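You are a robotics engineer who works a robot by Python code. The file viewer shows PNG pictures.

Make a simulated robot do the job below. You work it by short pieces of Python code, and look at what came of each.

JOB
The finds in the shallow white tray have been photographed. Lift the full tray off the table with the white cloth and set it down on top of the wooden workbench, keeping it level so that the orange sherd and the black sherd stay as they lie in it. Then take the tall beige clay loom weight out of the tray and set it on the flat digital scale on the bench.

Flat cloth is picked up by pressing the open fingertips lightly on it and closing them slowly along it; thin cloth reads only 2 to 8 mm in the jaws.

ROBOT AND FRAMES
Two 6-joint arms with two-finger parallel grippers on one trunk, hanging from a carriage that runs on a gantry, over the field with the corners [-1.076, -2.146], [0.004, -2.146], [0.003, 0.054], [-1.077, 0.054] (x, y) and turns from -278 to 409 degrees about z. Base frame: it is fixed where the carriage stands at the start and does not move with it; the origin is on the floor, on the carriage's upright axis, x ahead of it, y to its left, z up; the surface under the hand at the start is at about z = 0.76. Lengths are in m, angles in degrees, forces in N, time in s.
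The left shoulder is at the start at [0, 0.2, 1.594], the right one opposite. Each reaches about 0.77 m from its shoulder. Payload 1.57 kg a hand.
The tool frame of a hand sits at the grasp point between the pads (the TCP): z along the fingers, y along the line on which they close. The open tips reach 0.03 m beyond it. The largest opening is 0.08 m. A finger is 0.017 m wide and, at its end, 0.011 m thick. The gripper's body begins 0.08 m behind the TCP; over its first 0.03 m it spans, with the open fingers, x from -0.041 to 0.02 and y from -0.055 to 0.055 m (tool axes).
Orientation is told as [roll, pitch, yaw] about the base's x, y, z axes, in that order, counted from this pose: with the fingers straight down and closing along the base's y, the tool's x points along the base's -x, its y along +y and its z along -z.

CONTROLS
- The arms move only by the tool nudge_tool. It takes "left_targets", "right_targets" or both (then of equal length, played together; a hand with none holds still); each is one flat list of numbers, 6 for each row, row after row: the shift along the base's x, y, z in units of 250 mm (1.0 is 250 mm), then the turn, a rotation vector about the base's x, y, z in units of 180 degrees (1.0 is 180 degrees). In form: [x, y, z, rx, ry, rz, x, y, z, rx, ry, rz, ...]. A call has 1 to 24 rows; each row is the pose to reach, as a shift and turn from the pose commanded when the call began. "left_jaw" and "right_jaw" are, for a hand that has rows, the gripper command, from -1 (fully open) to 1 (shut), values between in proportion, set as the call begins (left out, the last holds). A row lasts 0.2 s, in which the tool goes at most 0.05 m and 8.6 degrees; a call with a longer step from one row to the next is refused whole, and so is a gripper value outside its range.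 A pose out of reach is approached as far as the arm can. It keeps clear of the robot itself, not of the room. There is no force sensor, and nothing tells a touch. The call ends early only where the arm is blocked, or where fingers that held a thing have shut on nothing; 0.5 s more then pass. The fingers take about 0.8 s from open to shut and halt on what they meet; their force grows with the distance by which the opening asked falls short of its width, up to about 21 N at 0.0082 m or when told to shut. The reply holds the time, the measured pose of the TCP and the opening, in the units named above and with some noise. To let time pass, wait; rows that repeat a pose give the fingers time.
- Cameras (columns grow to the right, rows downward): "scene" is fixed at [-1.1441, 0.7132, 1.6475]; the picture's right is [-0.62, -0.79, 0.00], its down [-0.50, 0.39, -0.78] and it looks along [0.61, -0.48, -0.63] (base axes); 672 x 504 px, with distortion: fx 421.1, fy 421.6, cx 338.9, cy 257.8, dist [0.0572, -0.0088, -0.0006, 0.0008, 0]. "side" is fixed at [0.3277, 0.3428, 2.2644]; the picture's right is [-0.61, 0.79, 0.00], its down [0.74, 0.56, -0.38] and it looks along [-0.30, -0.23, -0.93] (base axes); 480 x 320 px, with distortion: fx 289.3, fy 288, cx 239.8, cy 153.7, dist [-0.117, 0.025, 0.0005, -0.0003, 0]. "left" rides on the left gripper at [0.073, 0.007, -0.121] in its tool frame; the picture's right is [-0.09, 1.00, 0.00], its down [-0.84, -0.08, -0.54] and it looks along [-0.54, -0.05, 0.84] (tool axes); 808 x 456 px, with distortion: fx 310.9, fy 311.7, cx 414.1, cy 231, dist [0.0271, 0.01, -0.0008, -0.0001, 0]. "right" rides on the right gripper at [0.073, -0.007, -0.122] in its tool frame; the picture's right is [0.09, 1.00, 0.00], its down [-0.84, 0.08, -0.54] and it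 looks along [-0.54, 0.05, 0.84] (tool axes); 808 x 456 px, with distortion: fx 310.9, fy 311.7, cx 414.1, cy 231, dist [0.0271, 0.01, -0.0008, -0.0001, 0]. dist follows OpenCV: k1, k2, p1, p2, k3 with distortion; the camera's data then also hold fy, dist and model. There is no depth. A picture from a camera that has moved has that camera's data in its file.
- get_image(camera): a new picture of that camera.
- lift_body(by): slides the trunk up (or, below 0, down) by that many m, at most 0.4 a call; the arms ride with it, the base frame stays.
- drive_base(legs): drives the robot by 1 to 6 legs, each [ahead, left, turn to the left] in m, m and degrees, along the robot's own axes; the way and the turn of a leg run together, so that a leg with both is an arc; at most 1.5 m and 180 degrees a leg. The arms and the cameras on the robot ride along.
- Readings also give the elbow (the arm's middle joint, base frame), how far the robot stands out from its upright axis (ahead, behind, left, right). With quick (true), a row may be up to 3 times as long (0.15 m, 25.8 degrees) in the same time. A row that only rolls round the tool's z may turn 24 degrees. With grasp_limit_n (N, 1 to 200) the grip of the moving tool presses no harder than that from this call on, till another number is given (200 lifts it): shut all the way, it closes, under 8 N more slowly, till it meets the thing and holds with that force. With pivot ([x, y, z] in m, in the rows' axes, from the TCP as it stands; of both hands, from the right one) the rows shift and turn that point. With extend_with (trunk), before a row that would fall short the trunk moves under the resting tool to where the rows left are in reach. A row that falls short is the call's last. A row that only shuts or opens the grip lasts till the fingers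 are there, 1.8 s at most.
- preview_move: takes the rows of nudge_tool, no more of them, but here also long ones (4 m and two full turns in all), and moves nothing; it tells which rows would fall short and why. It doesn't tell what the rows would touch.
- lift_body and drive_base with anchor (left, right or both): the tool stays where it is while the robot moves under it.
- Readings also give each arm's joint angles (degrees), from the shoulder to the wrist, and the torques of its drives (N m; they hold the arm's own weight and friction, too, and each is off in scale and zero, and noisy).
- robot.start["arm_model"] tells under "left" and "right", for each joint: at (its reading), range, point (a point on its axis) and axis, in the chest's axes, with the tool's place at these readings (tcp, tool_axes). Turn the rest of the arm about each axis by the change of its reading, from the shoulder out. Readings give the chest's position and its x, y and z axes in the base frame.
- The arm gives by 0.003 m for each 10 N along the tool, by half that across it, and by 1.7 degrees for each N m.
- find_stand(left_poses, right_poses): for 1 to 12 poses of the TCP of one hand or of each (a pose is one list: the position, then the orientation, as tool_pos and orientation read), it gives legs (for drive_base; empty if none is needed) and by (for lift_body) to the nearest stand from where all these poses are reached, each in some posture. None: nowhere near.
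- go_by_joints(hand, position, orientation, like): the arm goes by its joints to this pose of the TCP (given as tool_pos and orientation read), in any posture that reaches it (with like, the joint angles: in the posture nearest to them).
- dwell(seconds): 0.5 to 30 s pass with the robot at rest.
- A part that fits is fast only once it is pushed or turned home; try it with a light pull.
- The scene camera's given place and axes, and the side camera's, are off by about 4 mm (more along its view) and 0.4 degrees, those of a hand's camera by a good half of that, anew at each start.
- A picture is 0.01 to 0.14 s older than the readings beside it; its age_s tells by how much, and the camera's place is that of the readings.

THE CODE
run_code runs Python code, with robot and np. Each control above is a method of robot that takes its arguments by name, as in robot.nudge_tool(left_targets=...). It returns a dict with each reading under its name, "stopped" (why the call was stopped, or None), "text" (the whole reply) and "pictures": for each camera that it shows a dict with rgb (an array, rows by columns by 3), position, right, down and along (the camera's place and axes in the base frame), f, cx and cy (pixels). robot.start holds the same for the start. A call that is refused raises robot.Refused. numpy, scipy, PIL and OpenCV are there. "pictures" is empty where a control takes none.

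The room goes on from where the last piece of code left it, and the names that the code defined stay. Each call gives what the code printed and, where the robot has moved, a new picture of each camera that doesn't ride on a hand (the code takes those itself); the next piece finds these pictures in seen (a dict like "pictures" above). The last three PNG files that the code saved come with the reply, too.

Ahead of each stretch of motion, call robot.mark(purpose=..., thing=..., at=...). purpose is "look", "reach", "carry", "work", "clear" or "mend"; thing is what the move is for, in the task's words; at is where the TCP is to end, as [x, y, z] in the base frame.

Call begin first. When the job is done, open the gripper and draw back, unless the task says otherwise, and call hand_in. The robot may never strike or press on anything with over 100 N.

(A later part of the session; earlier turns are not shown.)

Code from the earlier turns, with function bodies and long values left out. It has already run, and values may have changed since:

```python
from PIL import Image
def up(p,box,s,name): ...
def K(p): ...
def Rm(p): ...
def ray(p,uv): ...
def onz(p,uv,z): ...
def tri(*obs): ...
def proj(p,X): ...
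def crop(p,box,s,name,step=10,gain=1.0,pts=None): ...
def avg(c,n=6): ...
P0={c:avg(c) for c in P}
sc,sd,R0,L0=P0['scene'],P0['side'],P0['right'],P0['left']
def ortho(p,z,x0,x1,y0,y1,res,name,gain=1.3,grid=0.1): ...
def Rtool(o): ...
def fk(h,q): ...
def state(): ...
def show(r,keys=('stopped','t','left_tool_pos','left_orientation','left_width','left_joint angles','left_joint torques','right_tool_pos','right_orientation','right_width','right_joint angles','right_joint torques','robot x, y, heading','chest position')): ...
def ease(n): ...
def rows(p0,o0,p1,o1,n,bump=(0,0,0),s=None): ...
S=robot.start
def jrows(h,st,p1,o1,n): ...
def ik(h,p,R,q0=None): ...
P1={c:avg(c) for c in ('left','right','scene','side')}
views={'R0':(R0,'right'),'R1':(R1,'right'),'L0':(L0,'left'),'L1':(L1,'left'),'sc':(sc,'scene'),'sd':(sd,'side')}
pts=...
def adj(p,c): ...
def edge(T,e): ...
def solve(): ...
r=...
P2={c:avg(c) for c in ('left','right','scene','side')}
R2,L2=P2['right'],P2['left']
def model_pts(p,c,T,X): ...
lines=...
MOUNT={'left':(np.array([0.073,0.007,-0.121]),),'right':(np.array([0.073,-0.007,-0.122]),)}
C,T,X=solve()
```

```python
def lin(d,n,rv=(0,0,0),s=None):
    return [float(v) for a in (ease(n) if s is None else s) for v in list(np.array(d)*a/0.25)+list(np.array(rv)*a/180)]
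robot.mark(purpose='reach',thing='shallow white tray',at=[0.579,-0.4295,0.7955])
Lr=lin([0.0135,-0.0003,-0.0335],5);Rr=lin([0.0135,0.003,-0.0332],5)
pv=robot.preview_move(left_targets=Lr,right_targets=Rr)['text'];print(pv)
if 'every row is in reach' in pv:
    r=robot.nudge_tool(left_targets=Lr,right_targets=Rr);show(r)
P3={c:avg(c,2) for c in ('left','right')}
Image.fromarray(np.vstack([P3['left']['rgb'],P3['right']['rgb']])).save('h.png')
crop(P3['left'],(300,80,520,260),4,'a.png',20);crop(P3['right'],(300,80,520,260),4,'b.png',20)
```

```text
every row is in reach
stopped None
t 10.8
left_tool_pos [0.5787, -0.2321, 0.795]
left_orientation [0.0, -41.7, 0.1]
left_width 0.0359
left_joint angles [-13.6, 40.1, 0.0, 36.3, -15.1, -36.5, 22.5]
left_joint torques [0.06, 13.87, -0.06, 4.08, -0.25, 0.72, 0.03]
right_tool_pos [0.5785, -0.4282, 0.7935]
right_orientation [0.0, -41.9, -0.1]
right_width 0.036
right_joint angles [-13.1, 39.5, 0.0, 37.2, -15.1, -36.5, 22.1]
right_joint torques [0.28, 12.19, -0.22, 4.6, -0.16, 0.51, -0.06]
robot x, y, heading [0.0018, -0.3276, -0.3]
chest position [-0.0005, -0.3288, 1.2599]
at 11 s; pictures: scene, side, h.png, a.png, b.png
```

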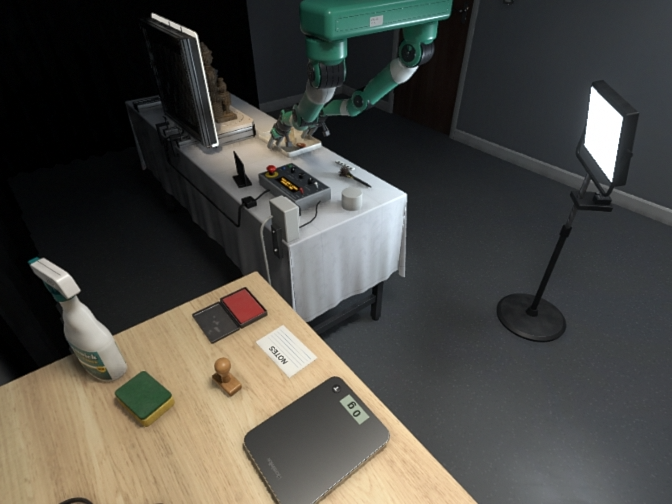

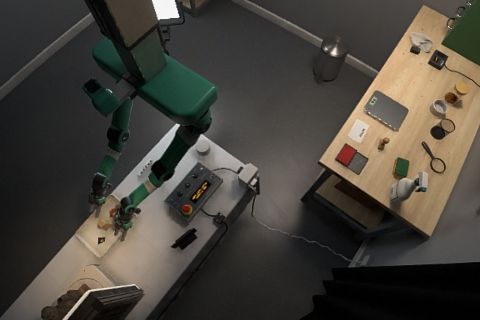

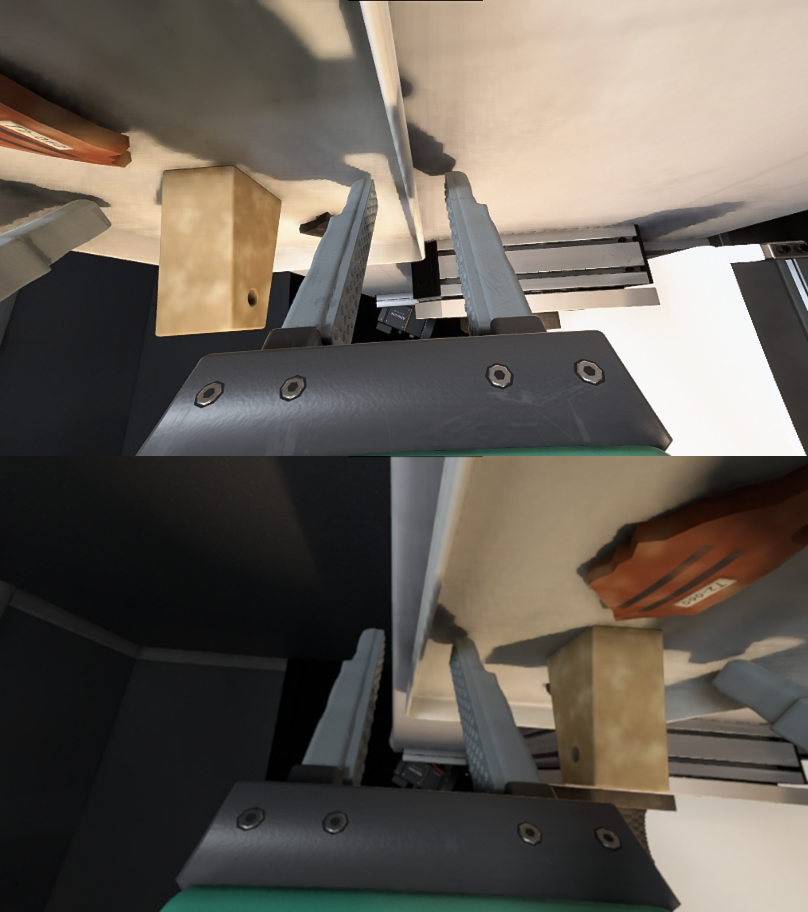

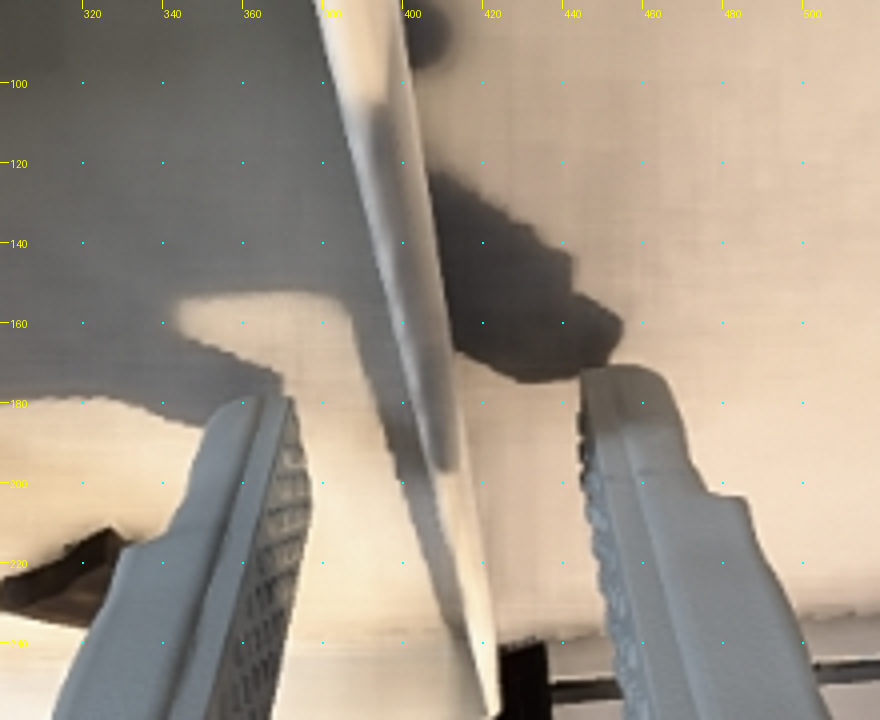

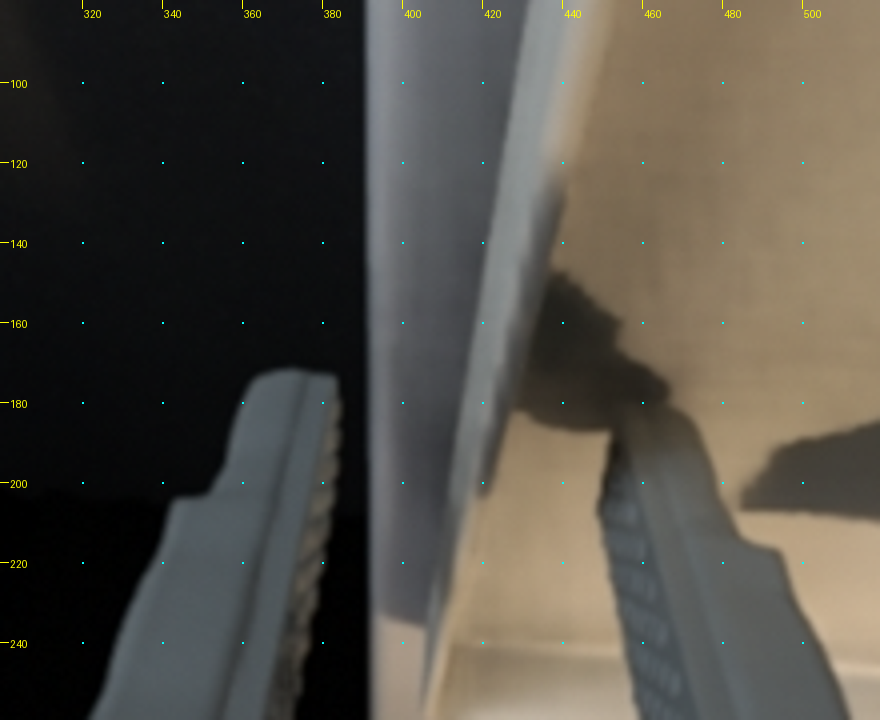

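```python
r=robot.nudge_tool(left_targets=[0]*6,right_targets=[0]*6,left_jaw=1,right_jaw=1);show(r);rg=r
P4={c:avg(c,2) for c in ('left','right')}
Image.fromarray(np.vstack([P4['left']['rgb'],P4['right']['rgb']])).save('h.png')
```

```text
stopped None
t 11.5
left_tool_pos [0.579, -0.2316, 0.7951]
left_orientation [0.1, -41.7, 0.1]
left_width 0.0026
left_joint angles [-13.6, 40.1, 0.0, 36.3, -15.2, -36.5, 22.6]
left_joint torques [-1.43, 13.68, -0.14, 4.01, 0.01, 0.78, 0.02]
right_tool_pos [0.579, -0.4293, 0.7952]
right_orientation [-0.1, -41.9, 0.0]
right_width 0.0029
right_joint angles [-13.0, 39.4, 0.0, 37.4, -14.9, -36.6, 21.9]
right_joint torques [-0.72, 12.41, -0.19, 4.54, 0.2, 0.74, -0.04]
robot x, y, heading [0.0018, -0.3276, -0.3]
chest position [-0.0004, -0.3289, 1.2599]
at 12 s; pictures: scene, side, h.png
```

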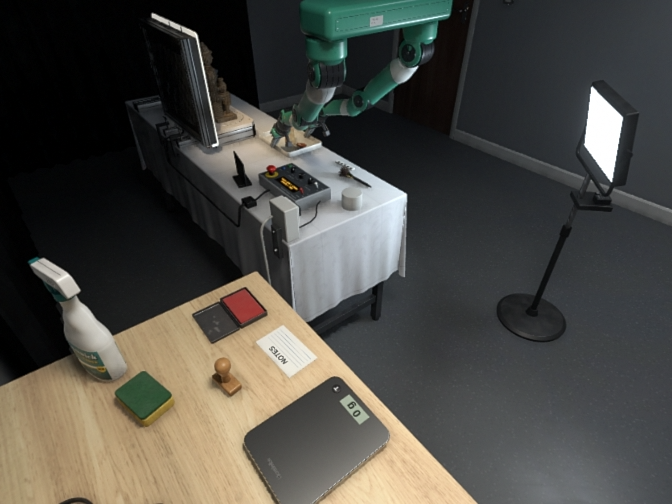

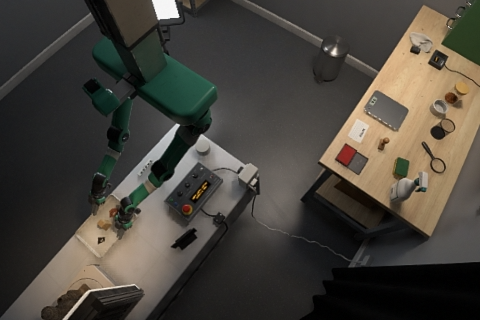

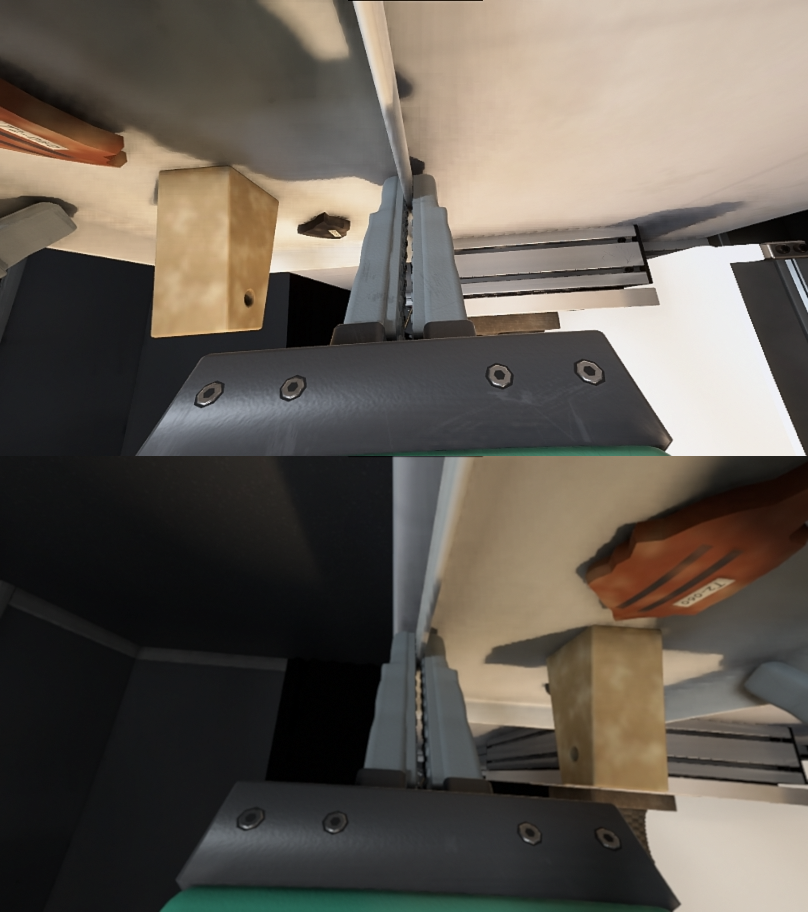

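```python
robot.mark(purpose='carry',thing='shallow white tray',at=[-0.985,0.50,0.937])
r=robot.lift_body(by=0.03);show(r)
P5={c:avg(c,2) for c in ('left','right')}
Image.fromarray(np.vstack([P5['left']['rgb'],P5['right']['rgb']])).save('h.png')
```

```text
stopped None
t 12.5
left_tool_pos [0.5771, -0.2326, 0.8236]
left_orientation [0.0, -41.5, 0.0]
left_width 0.0026
left_joint angles [-13.6, 40.0, 0.0, 36.4, -15.0, -36.6, 22.4]
left_joint torques [-0.93, 15.07, -0.1, 4.97, -0.01, 1.06, -0.07]
right_tool_pos [0.5759, -0.4293, 0.8246]
right_orientation [-0.2, -41.9, 0.0]
right_width 0.0029
right_joint angles [-13.0, 39.2, 0.0, 37.9, -14.8, -36.9, 21.7]
right_joint torques [-0.45, 14.4, -0.16, 5.79, -0.01, 0.92, -0.04]
robot x, y, heading [0.0018, -0.3276, -0.3]
chest position [-0.0007, -0.328, 1.2909]
at 13 s; pictures: scene, side, h.png
```

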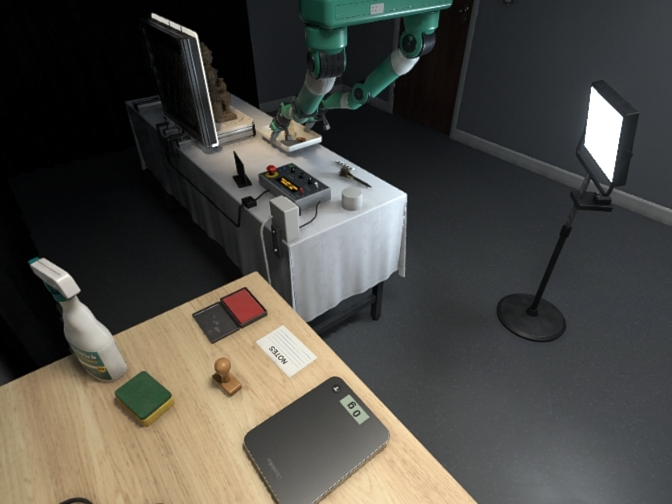

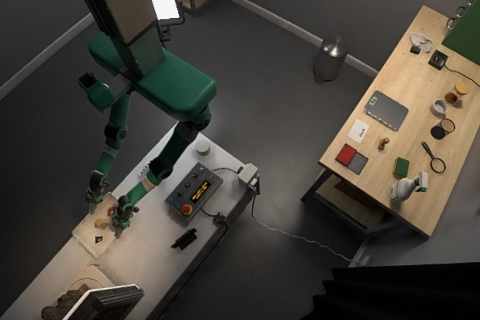

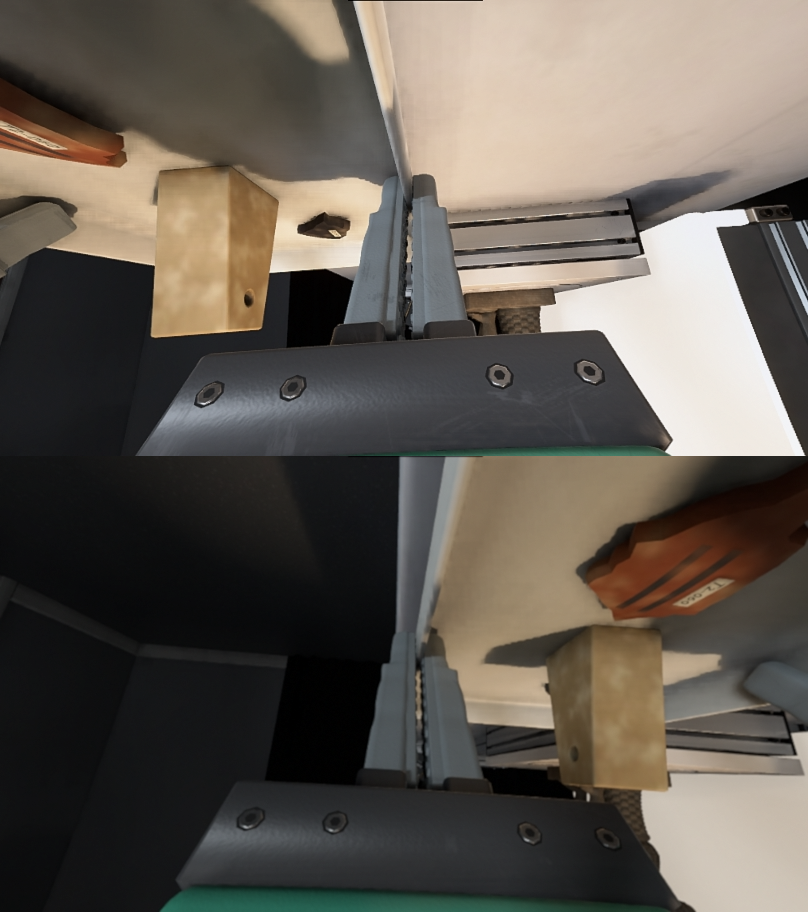

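```python
print('light stand',onz(sc,(531,316),0.02),'bottle',onz(sc,(105,362),0.9),'bin',onz(sd,(329,72),0))
print('box top',tri((sc,(283,202)),(P1['side'],(248,173))))
for x,dz in((0.50,-0.455),(0.50,-0.465),(0.50,-0.49)): print('tray',x,dz,ik('right',np.array([x,-0.1,dz]),Rtool([0,-42,0])))
for pit in(-42,-48):
  for dz in(-0.48,-0.46,-0.43,-0.41):
    print(pit,dz,ik('right',np.array([0.51,0,dz]),Rtool([0,pit,0])),ik('right',np.array([0.51,-0.25,dz]),Rtool([0,pit,0])))
def leg_to(p0,p1):
    th=np.radians(p1[2]-p0[2]);h=np.radians(p0[2]);d=np.array([[np.cos(h),np.sin(h)],[-np.sin(h),np.cos(h)]])@(np.array(p1[:2])-p0[:2])
    V=np.eye(2) if abs(th)<1e-6 else np.array([[np.sin(th),np.cos(th)-1],[1-np.cos(th),np.sin(th)]])/th
    return [float(v) for v in np.linalg.solve(V,d)]+[float(p1[2]-p0[2])],d
def sim(p,leg,n=8):
    p=np.array(p,float);o=[]
    for i in range(n*20):
        h=np.radians(p[2]+leg[2]/n/40);p+=np.array([np.cos(h)*leg[0]-np.sin(h)*leg[1],np.sin(h)*leg[0]+np.cos(h)*leg[1],leg[2]])/n/20
        if i%20==19:
            h=np.radians(p[2]);M=np.array([[np.cos(h),-np.sin(h)],[np.sin(h),np.cos(h)]]);print(p,p[:2]+M@[0.655,0.1],p[:2]+M@[0.655,-0.1])
a=np.array([0,-0.328,0]);b=np.array([-0.5,-0.28,50]);c_=np.array([-1.072,0.0,90])
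for u,v in((a,b),(b,c_)):
    l,d=leg_to(u,v);print(l,d);sim(u,l)
```

```text
light stand [-0.5575 -1.0106  0.02  ] bottle [-0.3895  0.7547  0.9   ] bin [-1.6218 -0.0495  0.    ]
box top (array([-0.057 ,  0.1011,  0.8903]), [0.0015, 0.0015])
tray 0.5 -0.455 (array([-15.9 ,  18.17,   0.  ,  77.41, -12.87, -55.37,  19.35]), 0.0)
tray 0.5 -0.465 (array([-15.9 ,  18.31,   0.  ,  74.78, -13.28, -52.94,  20.04]), 0.0)
tray 0.5 -0.49 (array([-15.9 ,  19.12,   0.  ,  67.43, -14.61, -46.59,  22.1 ]), 0.0)
-42 -0.48 (array([-29.03,  30.92,  -0.  ,  50.  , -26.85, -45.97,  41.79]), 0.0) (array([  7.99,  18.63,  -0.  ,  70.64,   7.22, -47.77, -10.82]), 0.0)
-42 -0.46 (array([-29.03,  29.48,   0.  ,  57.56, -24.52, -51.49,  38.27]), 0.0) (array([  7.99,  18.15,  -0.  ,  76.23,   6.7 , -52.85, -10.02]), 0.0)
-42 -0.43 (array([-29.03,  28.54,   0.  ,  66.49, -22.3 , -58.83,  34.4 ]), 0.0) (array([  7.99,  18.14,   0.  ,  83.49,   6.16, -60.05,  -9.04]), 0.0)
-42 -0.41 (array([-29.03,  28.49,  -0.  ,  71.41, -21.3 , -63.35,  32.34]), 0.0) (array([  7.99,  18.55,  -0.  ,  87.72,   5.91, -64.66,  -8.49]), 0.0)
-48 -0.48 (array([-30.2 ,  28.18,  -0.  ,  50.68, -35.07, -40.58,  49.34]), 0.0) (array([  8.37,  15.62,   0.  ,  71.12,   9.81, -39.46, -13.23]), 0.0)
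-48 -0.46 (array([-30.2 ,  26.56,  -0.  ,  58.52, -31.43, -45.79,  44.36]), 0.0) (array([  8.37,  14.96,   0.  ,  76.98,   8.87, -44.59, -11.97]), 0.0)
-48 -0.43 (array([-30.2 ,  25.4 ,   0.  ,  67.82, -27.96, -52.87,  39.04]), 0.0) (array([  8.37,  14.7 ,  -0.  ,  84.62,   7.91, -51.89, -10.53]), 0.0)
-48 -0.41 (array([-30.2 ,  25.21,   0.  ,  72.97, -26.38, -57.28,  36.28]), 0.0) (array([  8.37,  14.95,   0.  ,  89.09,   7.45, -56.57,  -9.75]), 0.0)
[-0.4469148814097694, 0.2630806044129266, 50.0] [-0.5    0.048]
[-0.0575 -0.2982  6.25  ] [ 0.5827 -0.1275] [ 0.6044 -0.3263]
[-0.118  -0.2749 12.5   ] [ 0.4998 -0.0355] [ 0.5431 -0.2308]
[-0.1806 -0.2583 18.75  ] [0.4075 0.047 ] [ 0.4718 -0.1424]
[-0.2447 -0.2486 25.    ] [0.3067 0.1189] [ 0.3912 -0.0624]
[-0.3094 -0.2459 31.25  ] [0.1987 0.1794] [0.3024 0.0084]
[-0.3741 -0.2503 37.5   ] [0.0847 0.2278] [0.2065 0.0691]
[-0.4378 -0.2617 43.75  ] [-0.0338  0.2635] [0.1045 0.119 ]
[-0.5  -0.28 50.  ] [-0.1556  0.286 ] [-0.0024  0.1575]
[0.06886848529645932, 0.6463153480633871, 40.0] [-0.1532  0.6182]
[-0.5588 -0.224  55.    ] [-0.2651  0.3699] [-0.1012  0.2552]
[-0.6223 -0.1734 60.    ] [-0.3814  0.4439] [-0.2082  0.3439]
[-0.69   -0.1284 65.    ] [-0.5038  0.5075] [-0.3225  0.4229]
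[-0.7613 -0.0896 70.    ] [-0.6313  0.5601] [-0.4433  0.4917]
[-0.8358 -0.0571 75.    ] [-0.7628  0.6015] [-0.5696  0.5497]
[-0.9127 -0.0312 80.    ] [-0.8975  0.6312] [-0.7005  0.5965]
[-0.9917 -0.0121 85.    ] [-1.0342  0.6491] [-0.835   0.6317]
[-1.072  0.    90.   ] [-1.172  0.655] [-0.972  0.655]
at 13 s; pictures: none, as the robot has not moved
```

```python
robot.mark(purpose='carry',thing='shallow white tray',at=[-0.975,0.50,0.937])
r=robot.lift_body(by=0.215);show(r,('stopped','left_tool_pos','right_tool_pos','left_width','right_width'))
Lr=lin([-0.075,0,0],8)
pv=robot.preview_move(left_targets=Lr,right_targets=Lr)['text'];print(pv)
if 'every row is in reach' in pv and r['stopped'] is None:
    r=robot.nudge_tool(left_targets=Lr,right_targets=Lr);show(r)
    if r['stopped'] is None and min(r['left_width'],r['right_width'])>0.002:
        l,d=leg_to(np.array([0,-0.328,0]),np.array([-0.5,-0.30,50]));print(l)
        r=robot.drive_base(legs=[l]);show(r);print(r['text'][:300])
P6={c:avg(c,2) for c in ('left','right')}
Image.fromarray(np.vstack([P6['left']['rgb'],P6['right']['rgb']])).save('h.png')
```

```text
stopped None
left_tool_pos [0.5775, -0.2322, 1.04]
right_tool_pos [0.5771, -0.4302, 1.0391]
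left_width 0.0026
right_width 0.0029
every row is in reach
stopped None
t 17.7
left_tool_pos [0.5029, -0.2333, 1.0396]
left_orientation [-0.1, -41.8, 0.1]
left_width 0.0026
left_joint angles [-16.3, 19.3, 0.0, 72.9, -13.5, -52.3, 20.7]
left_joint torques [-1.54, 11.82, -0.06, 5.53, 0.03, 1.32, 0.02]
right_tool_pos [0.5023, -0.4279, 1.0392]
right_orientation [-0.1, -41.9, 0.0]
right_width 0.0029
right_joint angles [-15.7, 18.8, 0.0, 73.5, -13.4, -52.2, 20.1]
right_joint torques [-0.95, 10.33, -0.18, 5.98, 0.21, 0.98, -0.06]
robot x, y, heading [0.0018, -0.3276, -0.3]
chest position [-0.0005, -0.3279, 1.5056]
[-0.45564152766974114, 0.24436625111557847, 50.0]
stopped None
t 20.8
left_tool_pos [-0.2461, 0.1475, 1.0387]
left_orientation [-0.2, -41.7, 49.6]
left_width 0.0026
left_joint angles [-16.3, 19.3, 0.0, 72.9, -13.5, -52.3, 20.7]
left_joint torques [-1.68, 12.29, -0.09, 4.95, 0.16, 1.26, 0.01]
right_tool_pos [-0.0953, 0.0186, 1.0392]
right_orientation [-0.2, -42.0, 49.5]
right_width 0.0029
right_joint angles [-15.7, 18.9, 0.0, 73.5, -13.4, -52.3, 20.1]
right_joint torques [-1.24, 11.3, -0.21, 5.64, 0.34, 1.03, -0.04]
robot x, y, heading [-0.4993, -0.2968, 49.2]
chest position [-0.4988, -0.2958, 1.505]
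t: 20.8
left_tool_pos: [-0.2461, 0.1475, 1.0387]
left_orientation: [-0.2, -41.7, 49.6]
left_width: 0.0026
left_joint angles: [-16.3, 19.3, 0.0, 72.9, -13.5, -52.3, 20.7]
left_joint torques: [-1.68, 12.29, -0.09, 4.95, 0.16, 1.26, 0.01]
left_elbow: [-0.5411, -0.0958, 1.2332]
right_tool_pos: [-0.0953,
at 21 s; pictures: scene, side, h.png
```

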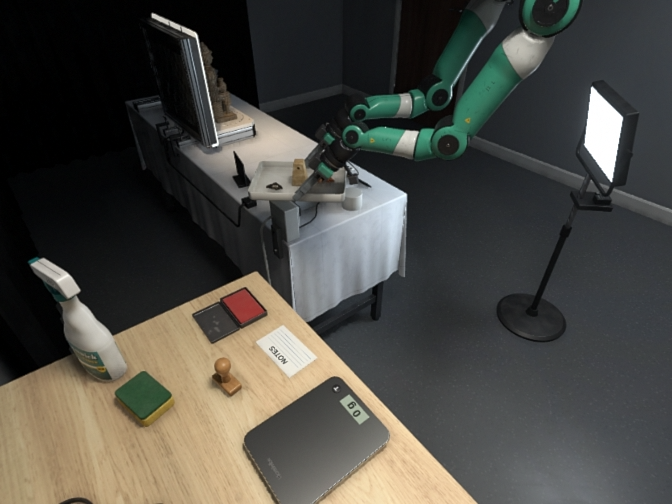

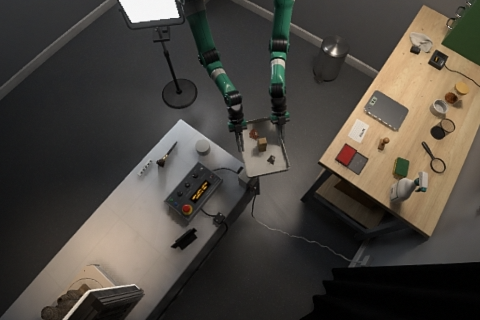

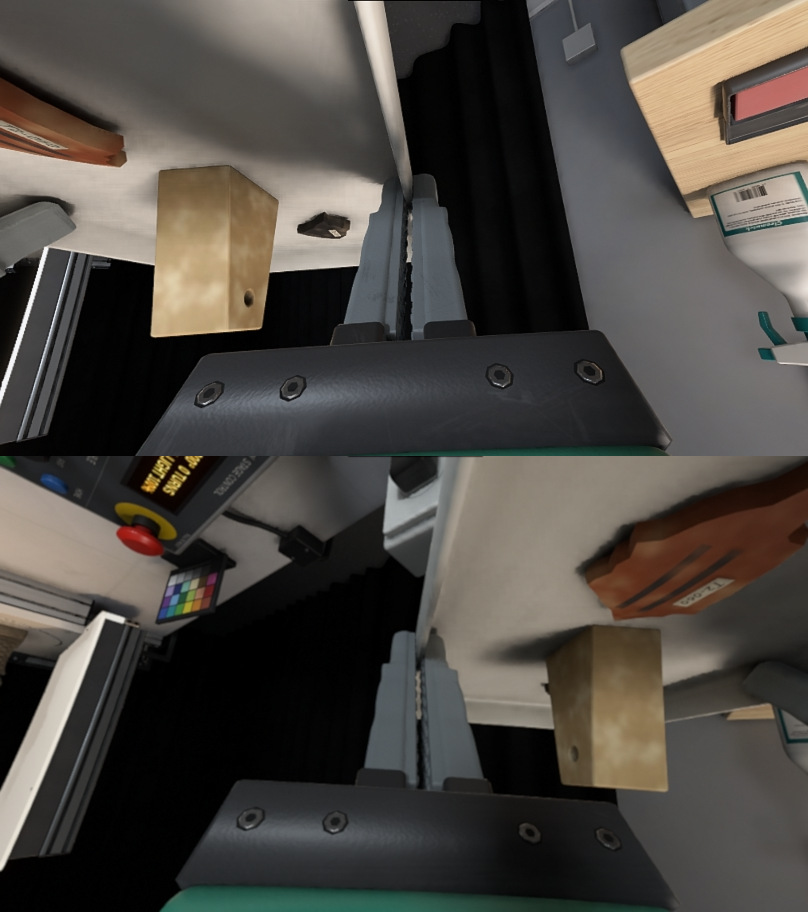

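```python
P6['scene']=avg('scene',3);P6['side']=avg('side',3);r6=r
l,d=leg_to(np.array([-0.499,-0.296,49.5]),np.array([-1.071,-0.005,90]));print(l)
r=robot.drive_base(legs=[l]);show(r);r7=r
P7={c:avg(c,3) for c in ('left','right','scene','side')}
Image.fromarray(np.vstack([P7['left']['rgb'],P7['right']['rgb']])).save('h.png')
crop(P7['side'],(320,0,480,160),7,'a.png',20)
```

```text
[0.07661991594260273, 0.650830578950616, 40.5]
stopped None
t 24.4
left_tool_pos [-1.1684, 0.4897, 1.0395]
left_orientation [-0.2, -41.9, 90.7]
left_width 0.0026
left_joint angles [-16.3, 19.2, 0.0, 73.0, -13.5, -52.3, 20.7]
left_joint torques [-0.08, 11.7, -0.11, 5.23, -0.42, 1.08, 0.03]
right_tool_pos [-0.9716, 0.4921, 1.0402]
right_orientation [-0.1, -41.8, 90.6]
right_width 0.0029
right_joint angles [-15.6, 18.8, 0.0, 73.5, -13.2, -52.2, 20.0]
right_joint torques [0.55, 9.85, -0.13, 5.59, -0.3, 0.86, -0.04]
robot x, y, heading [-1.0672, -0.0084, 90.7]
chest position [-1.068, -0.0108, 1.5065]
at 24 s; pictures: scene, side, h.png, a.png
```

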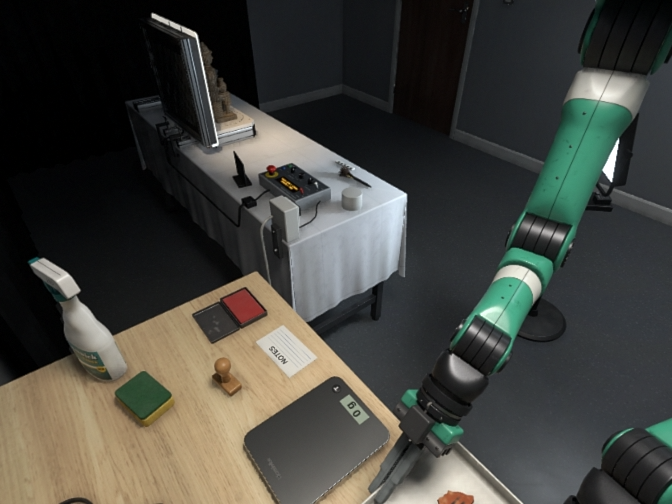

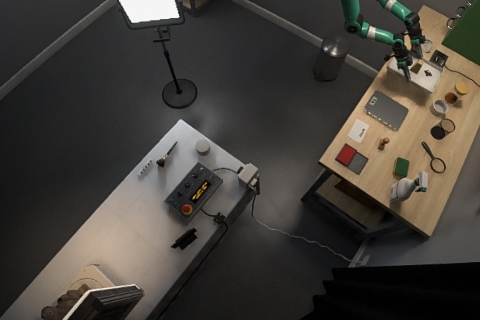

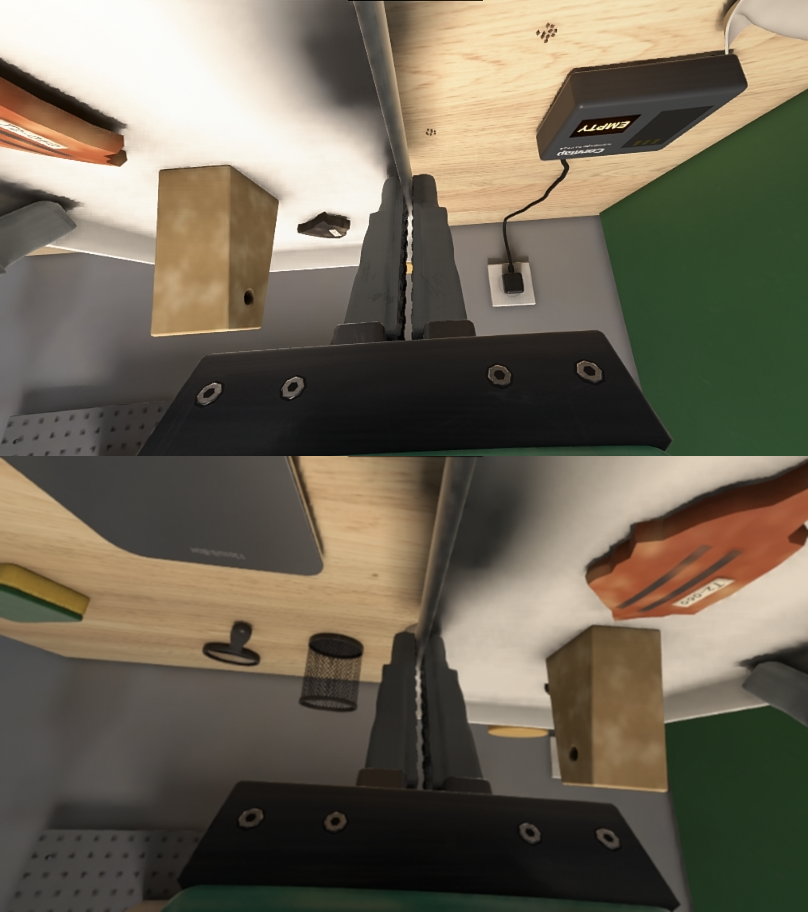

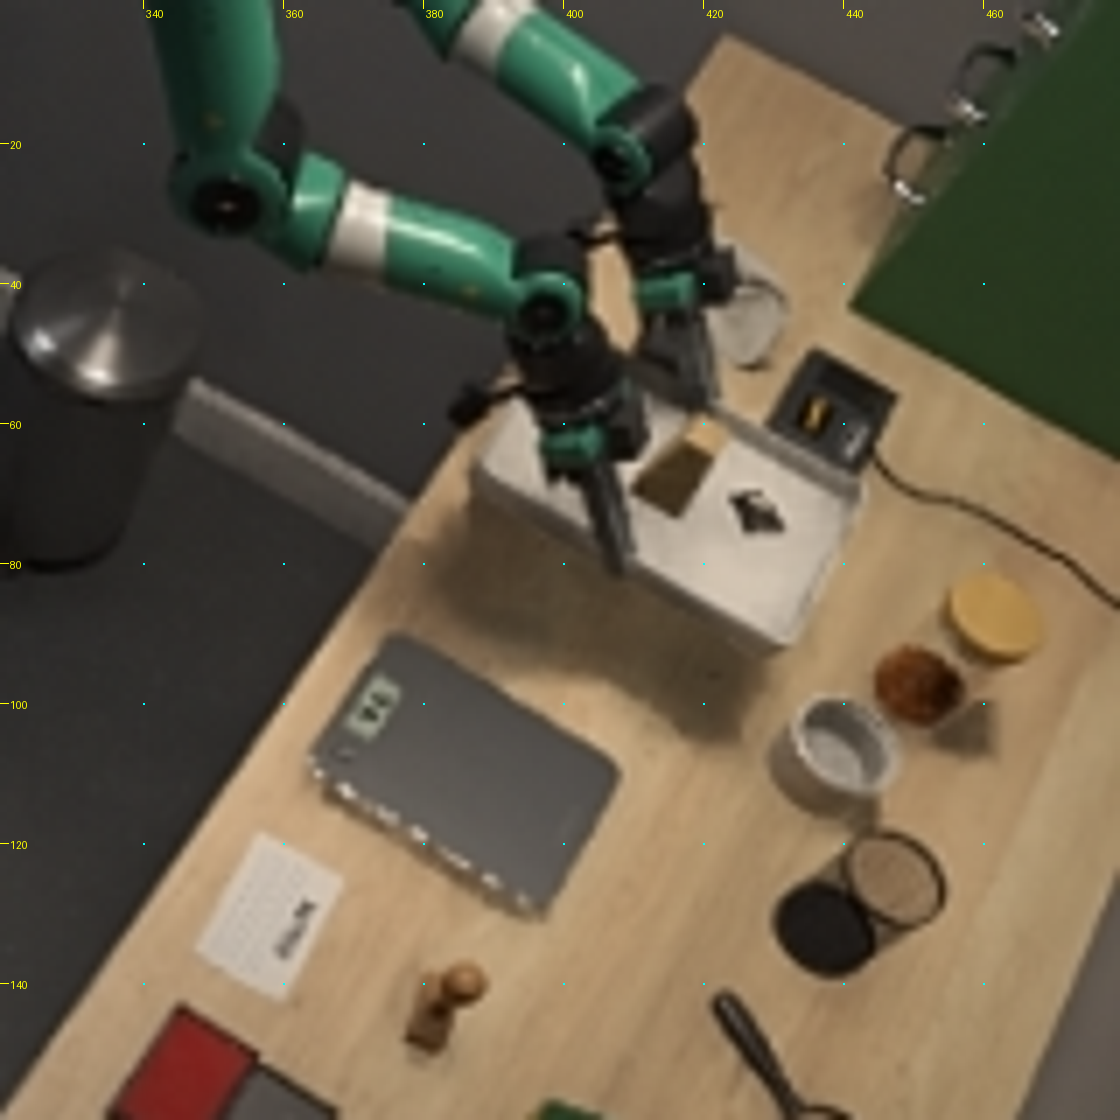

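```python
r=robot.lift_body(by=-0.08);show(r);r8=r
P8={c:avg(c,3) for c in ('left','right','scene','side')}
Image.fromarray(np.vstack([P8['left']['rgb'],P8['right']['rgb']])).save('h.png')
def two(pa,pb,box,s,name):
    crop(pa,box,s,'t1.jpg',20);crop(pb,box,s,'t2.jpg',20)
    Image.fromarray(np.vstack([np.array(Image.open('t1.jpg')),np.array(Image.open('t2.jpg'))])).save(name)
two(P7['left'],P8['left'],(400,0,780,260),3,'a.png')
two(P7['right'],P8['right'],(60,60,440,260),3,'b.png')
```

```text
stopped None
t 26.1
left_tool_pos [-1.1695, 0.4916, 0.9597]
left_orientation [-0.2, -41.9, 90.8]
left_width 0.0026
left_joint angles [-16.3, 19.2, 0.0, 73.0, -13.6, -52.3, 20.9]
left_joint torques [-0.72, 12.13, -0.14, 4.91, -0.31, 1.16, 0.03]
right_tool_pos [-0.9716, 0.4926, 0.9584]
right_orientation [0.0, -41.8, 90.6]
right_width 0.0029
right_joint angles [-15.6, 18.8, 0.0, 73.4, -13.1, -52.1, 19.9]
right_joint torques [0.82, 10.92, -0.17, 5.44, -0.22, 0.96, -0.04]
robot x, y, heading [-1.0675, -0.0083, 90.7]
chest position [-1.0684, -0.0109, 1.4271]
at 26 s; pictures: scene, side, h.png, a.png, b.png
```

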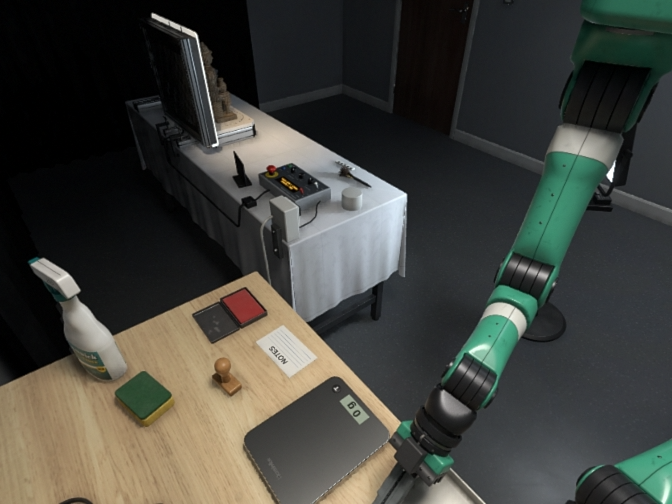

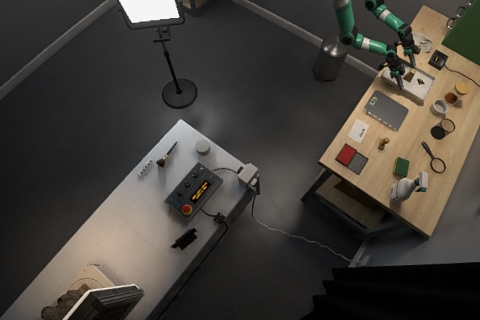

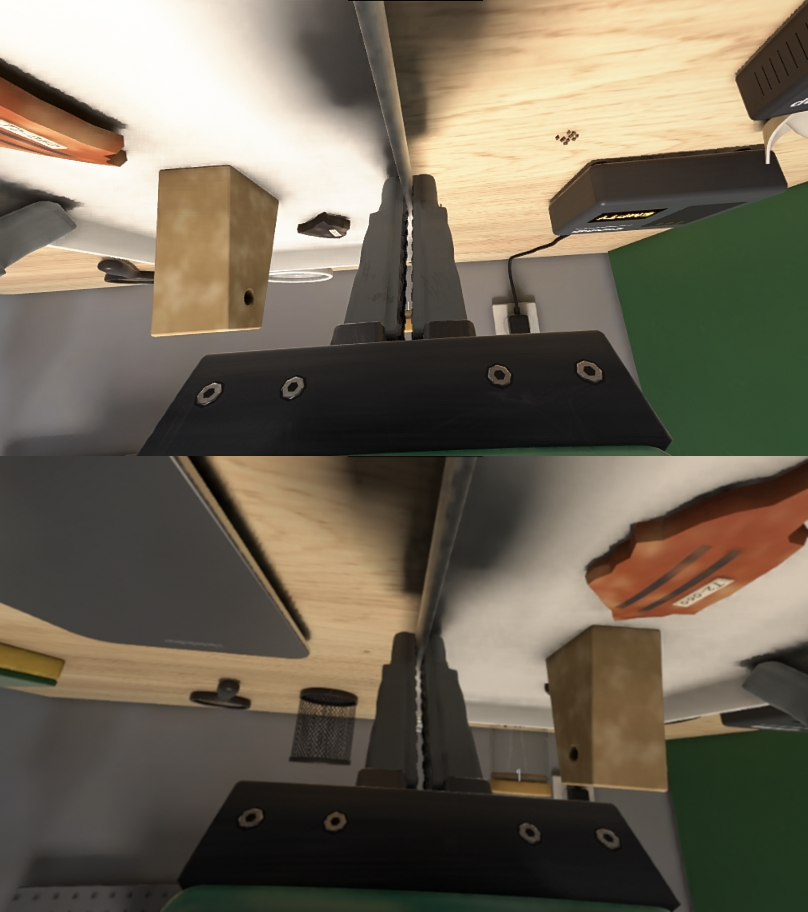

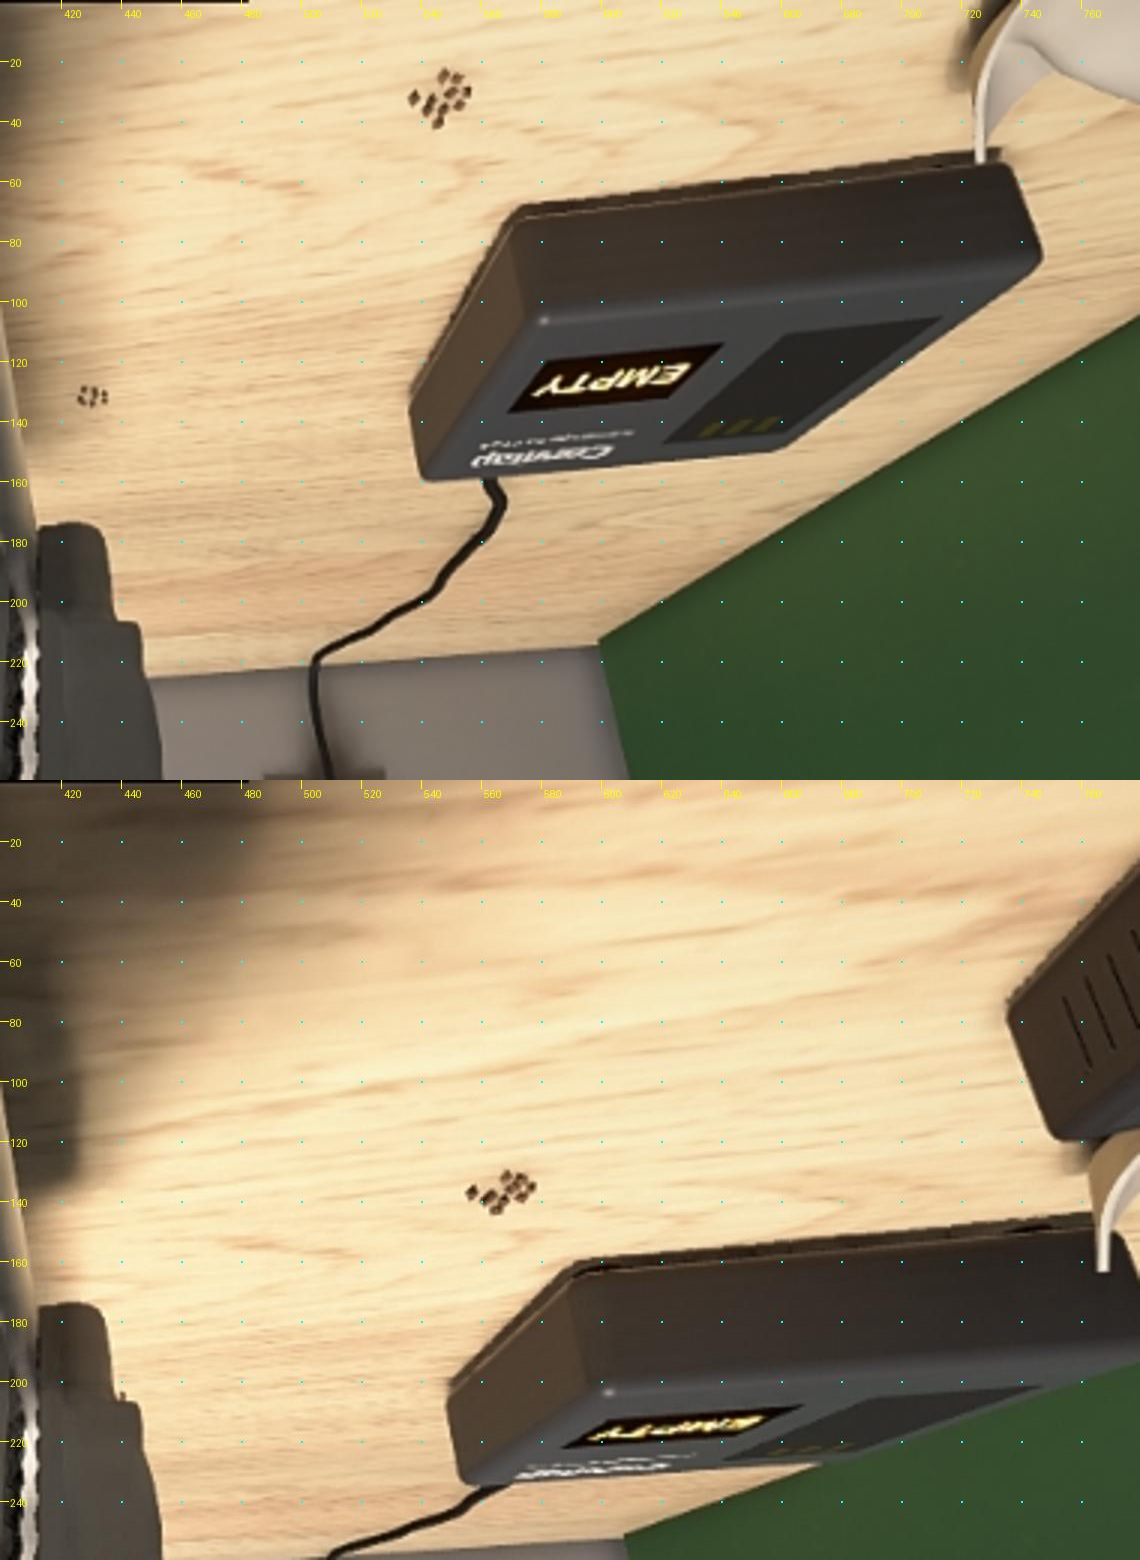

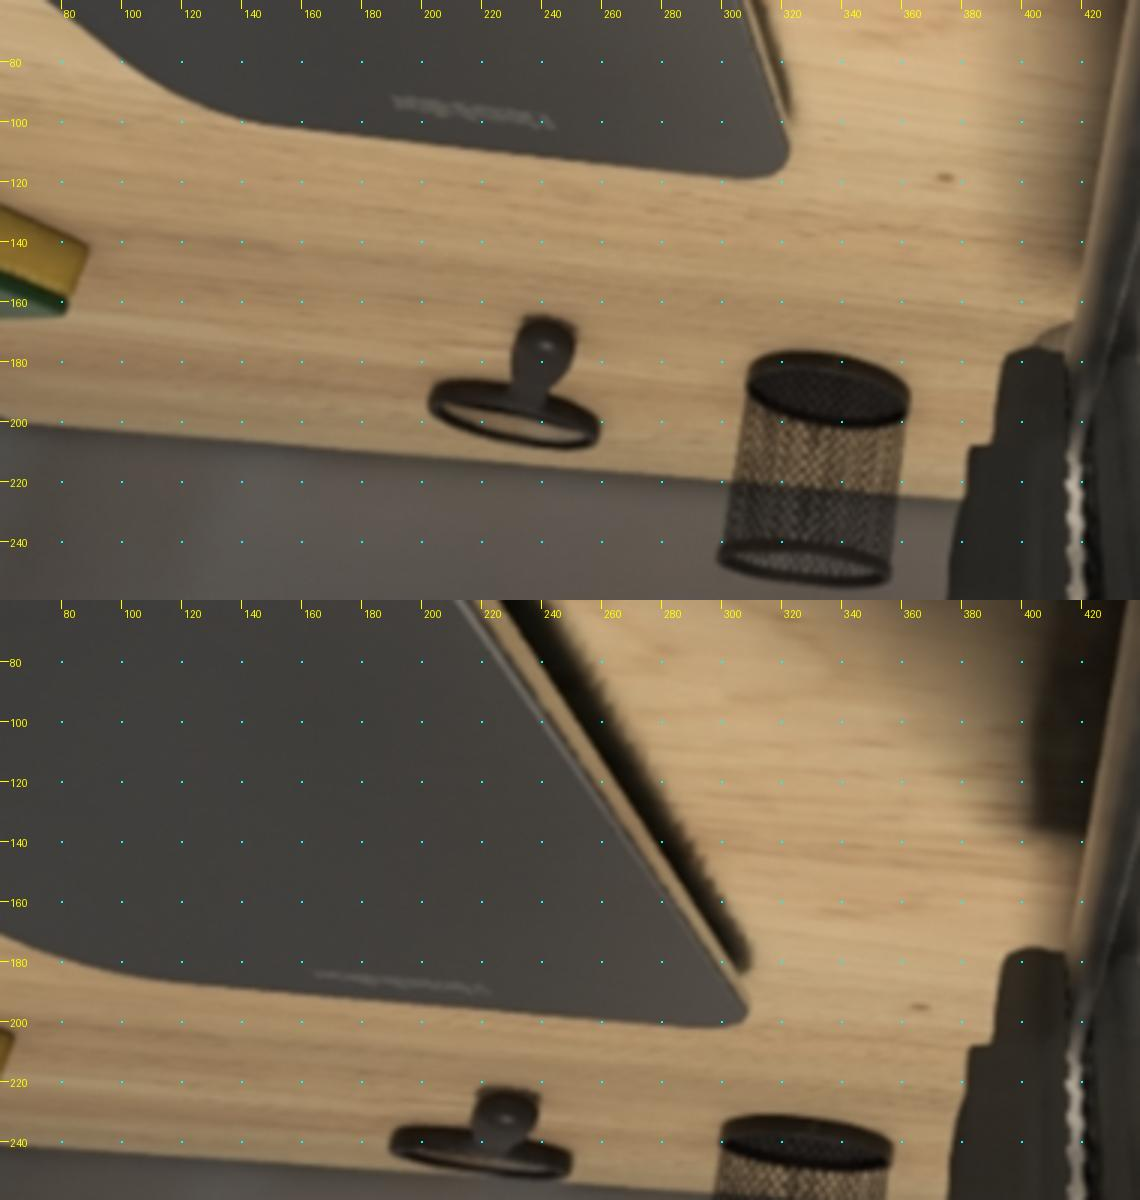

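```python
def pair(h):
    a,b=adj(P7[h],C[h]),adj(P8[h],C[h]);print(h,a['position'],b['position'])
    m=(a['position']+b['position'])/2;a['position']=m+[0,0,.04];b['position']=m-[0,0,.04]
    for k in('right','down','along'): a[k]=b[k]=(a[k]+b[k])/2
    return a,b
a,b=pair('left')
for u,v in(((537.5,32),(556.7,136.7)),((545.3,40.3),(565,142.7)),((555,30),(576.7,135)),((471,58),(484,153.5))):print(tri((a,u),(b,v)))
a,b=pair('right')
for u,v in(((374.5,118.5),(366,195)),((190.5,93.5),(165,184)),((243.5,100.5),(222,189.5)),((312,118.7),(298,201.8))):print(tri((a,u),(b,v)))
sc2=adj(sc,C['scene']);sd2=adj(sd,C['side'])
print('logo',tri((a,(217,97)),(b,(194,186.7)),(sc2,(273.3,467.5))))
print('bench edge',[onz(sc2,uv,0.902) for uv in((256,270.3),(400,421),(477,503))])
print('scale',[onz(sc2,uv,0.918) for uv in((335.5,371),(393,436),(238.5,437))],onz(a,(328,120),0.918))
```

```text
left [-1.1781  0.356   1.0824] [-1.1776  0.3562  1.0024]
(array([-1.2631,  0.534 ,  0.8996]), [0.0001, 0.0001])
(array([-1.2705,  0.5404,  0.9006]), [0.0, 0.0])
(array([-1.2747,  0.5335,  0.8999]), [0.0001, 0.0001])
(array([-1.2213,  0.5535,  0.8964]), [0.0005, 0.0005])
right [-0.9603  0.355   1.0818] [-0.9616  0.3563  1.0028]
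(array([-0.9324,  0.6244,  0.8981]), [0.0002, 0.0002])
(array([-0.7858,  0.5925,  0.9163]), [0.0001, 0.0001])
(array([-0.8265,  0.5927,  0.9166]), [0.0003, 0.0003])
(array([-0.8783,  0.6098,  0.9152]), [0.0001, 0.0001])
logo (array([-0.8076,  0.5913,  0.9169]), [0.0009, 0.0005, 0.0013])
bench edge [array([-0.3228,  0.3563,  0.902 ]), array([-0.8757,  0.3563,  0.902 ]), array([-1.0514,  0.357 ,  0.902 ])]
scale [array([-0.7217,  0.3916,  0.918 ]), array([-0.8943,  0.3941,  0.918 ]), array([-0.7251,  0.6134,  0.918 ])] [-0.8939  0.605   0.918 ]
at 26 s; pictures: none, as the robot has not moved
```

```python
ty=robot.preview_move(right_targets=[0,0.16/.25,0,0,0,0])['text'];tx=robot.preview_move(right_targets=[0.16/.25,0,0,0,0,0])['text'];print(ty,'\n',tx)
if 'every row' in tx and 'every row' not in ty:
    robot.mark(purpose='carry',thing='shallow white tray',at=[-0.9716,0.508,0.935])
    ys=[0.003,0.009,0.014,0.016,0.016,0.016,0.016,0.016];zs=[-0.002,-0.007,-0.013,-0.018,-0.0215,-0.0238,-0.0252,-0.026]
    Lr=[v for y,z in zip(ys,zs) for v in(0,y/.25,z/.25,0,0,0)]
    r=robot.nudge_tool(left_targets=Lr,right_targets=Lr);show(r)
P9={c:avg(c,2) for c in ('left','right')}
Image.fromarray(np.vstack([P9['left']['rgb'],P9['right']['rgb']])).save('h.png')
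```

```text
right hand would fall short: row 1 (row 1: the arm is stretched; short by 0.071 m and 0.0 degrees; the last pose is in reach with the trunk moved by -0.15 m; with extend_with the robot looks for a place from which the rows are in reach) 
 every row is in reach
stopped None
t 27.9
left_tool_pos [-1.1693, 0.5073, 0.9361]
left_orientation [-0.1, -42.1, 90.8]
left_width 0.0026
left_joint angles [-15.7, 23.9, 0.0, 59.4, -15.2, -43.3, 23.0]
left_joint torques [0.15, 10.81, -0.06, 3.4, -0.04, 0.54, -0.05]
right_tool_pos [-0.9721, 0.5093, 0.9356]
right_orientation [0.0, -42.1, 90.6]
right_width 0.0029
right_joint angles [-14.9, 23.5, 0.0, 59.8, -14.6, -43.2, 21.9]
right_joint torques [0.19, 8.94, -0.18, 3.44, -0.17, 0.25, 0.05]
robot x, y, heading [-1.0675, -0.0083, 90.7]
chest position [-1.0684, -0.0106, 1.4272]
at 29 s; pictures: scene, side, h.png
```

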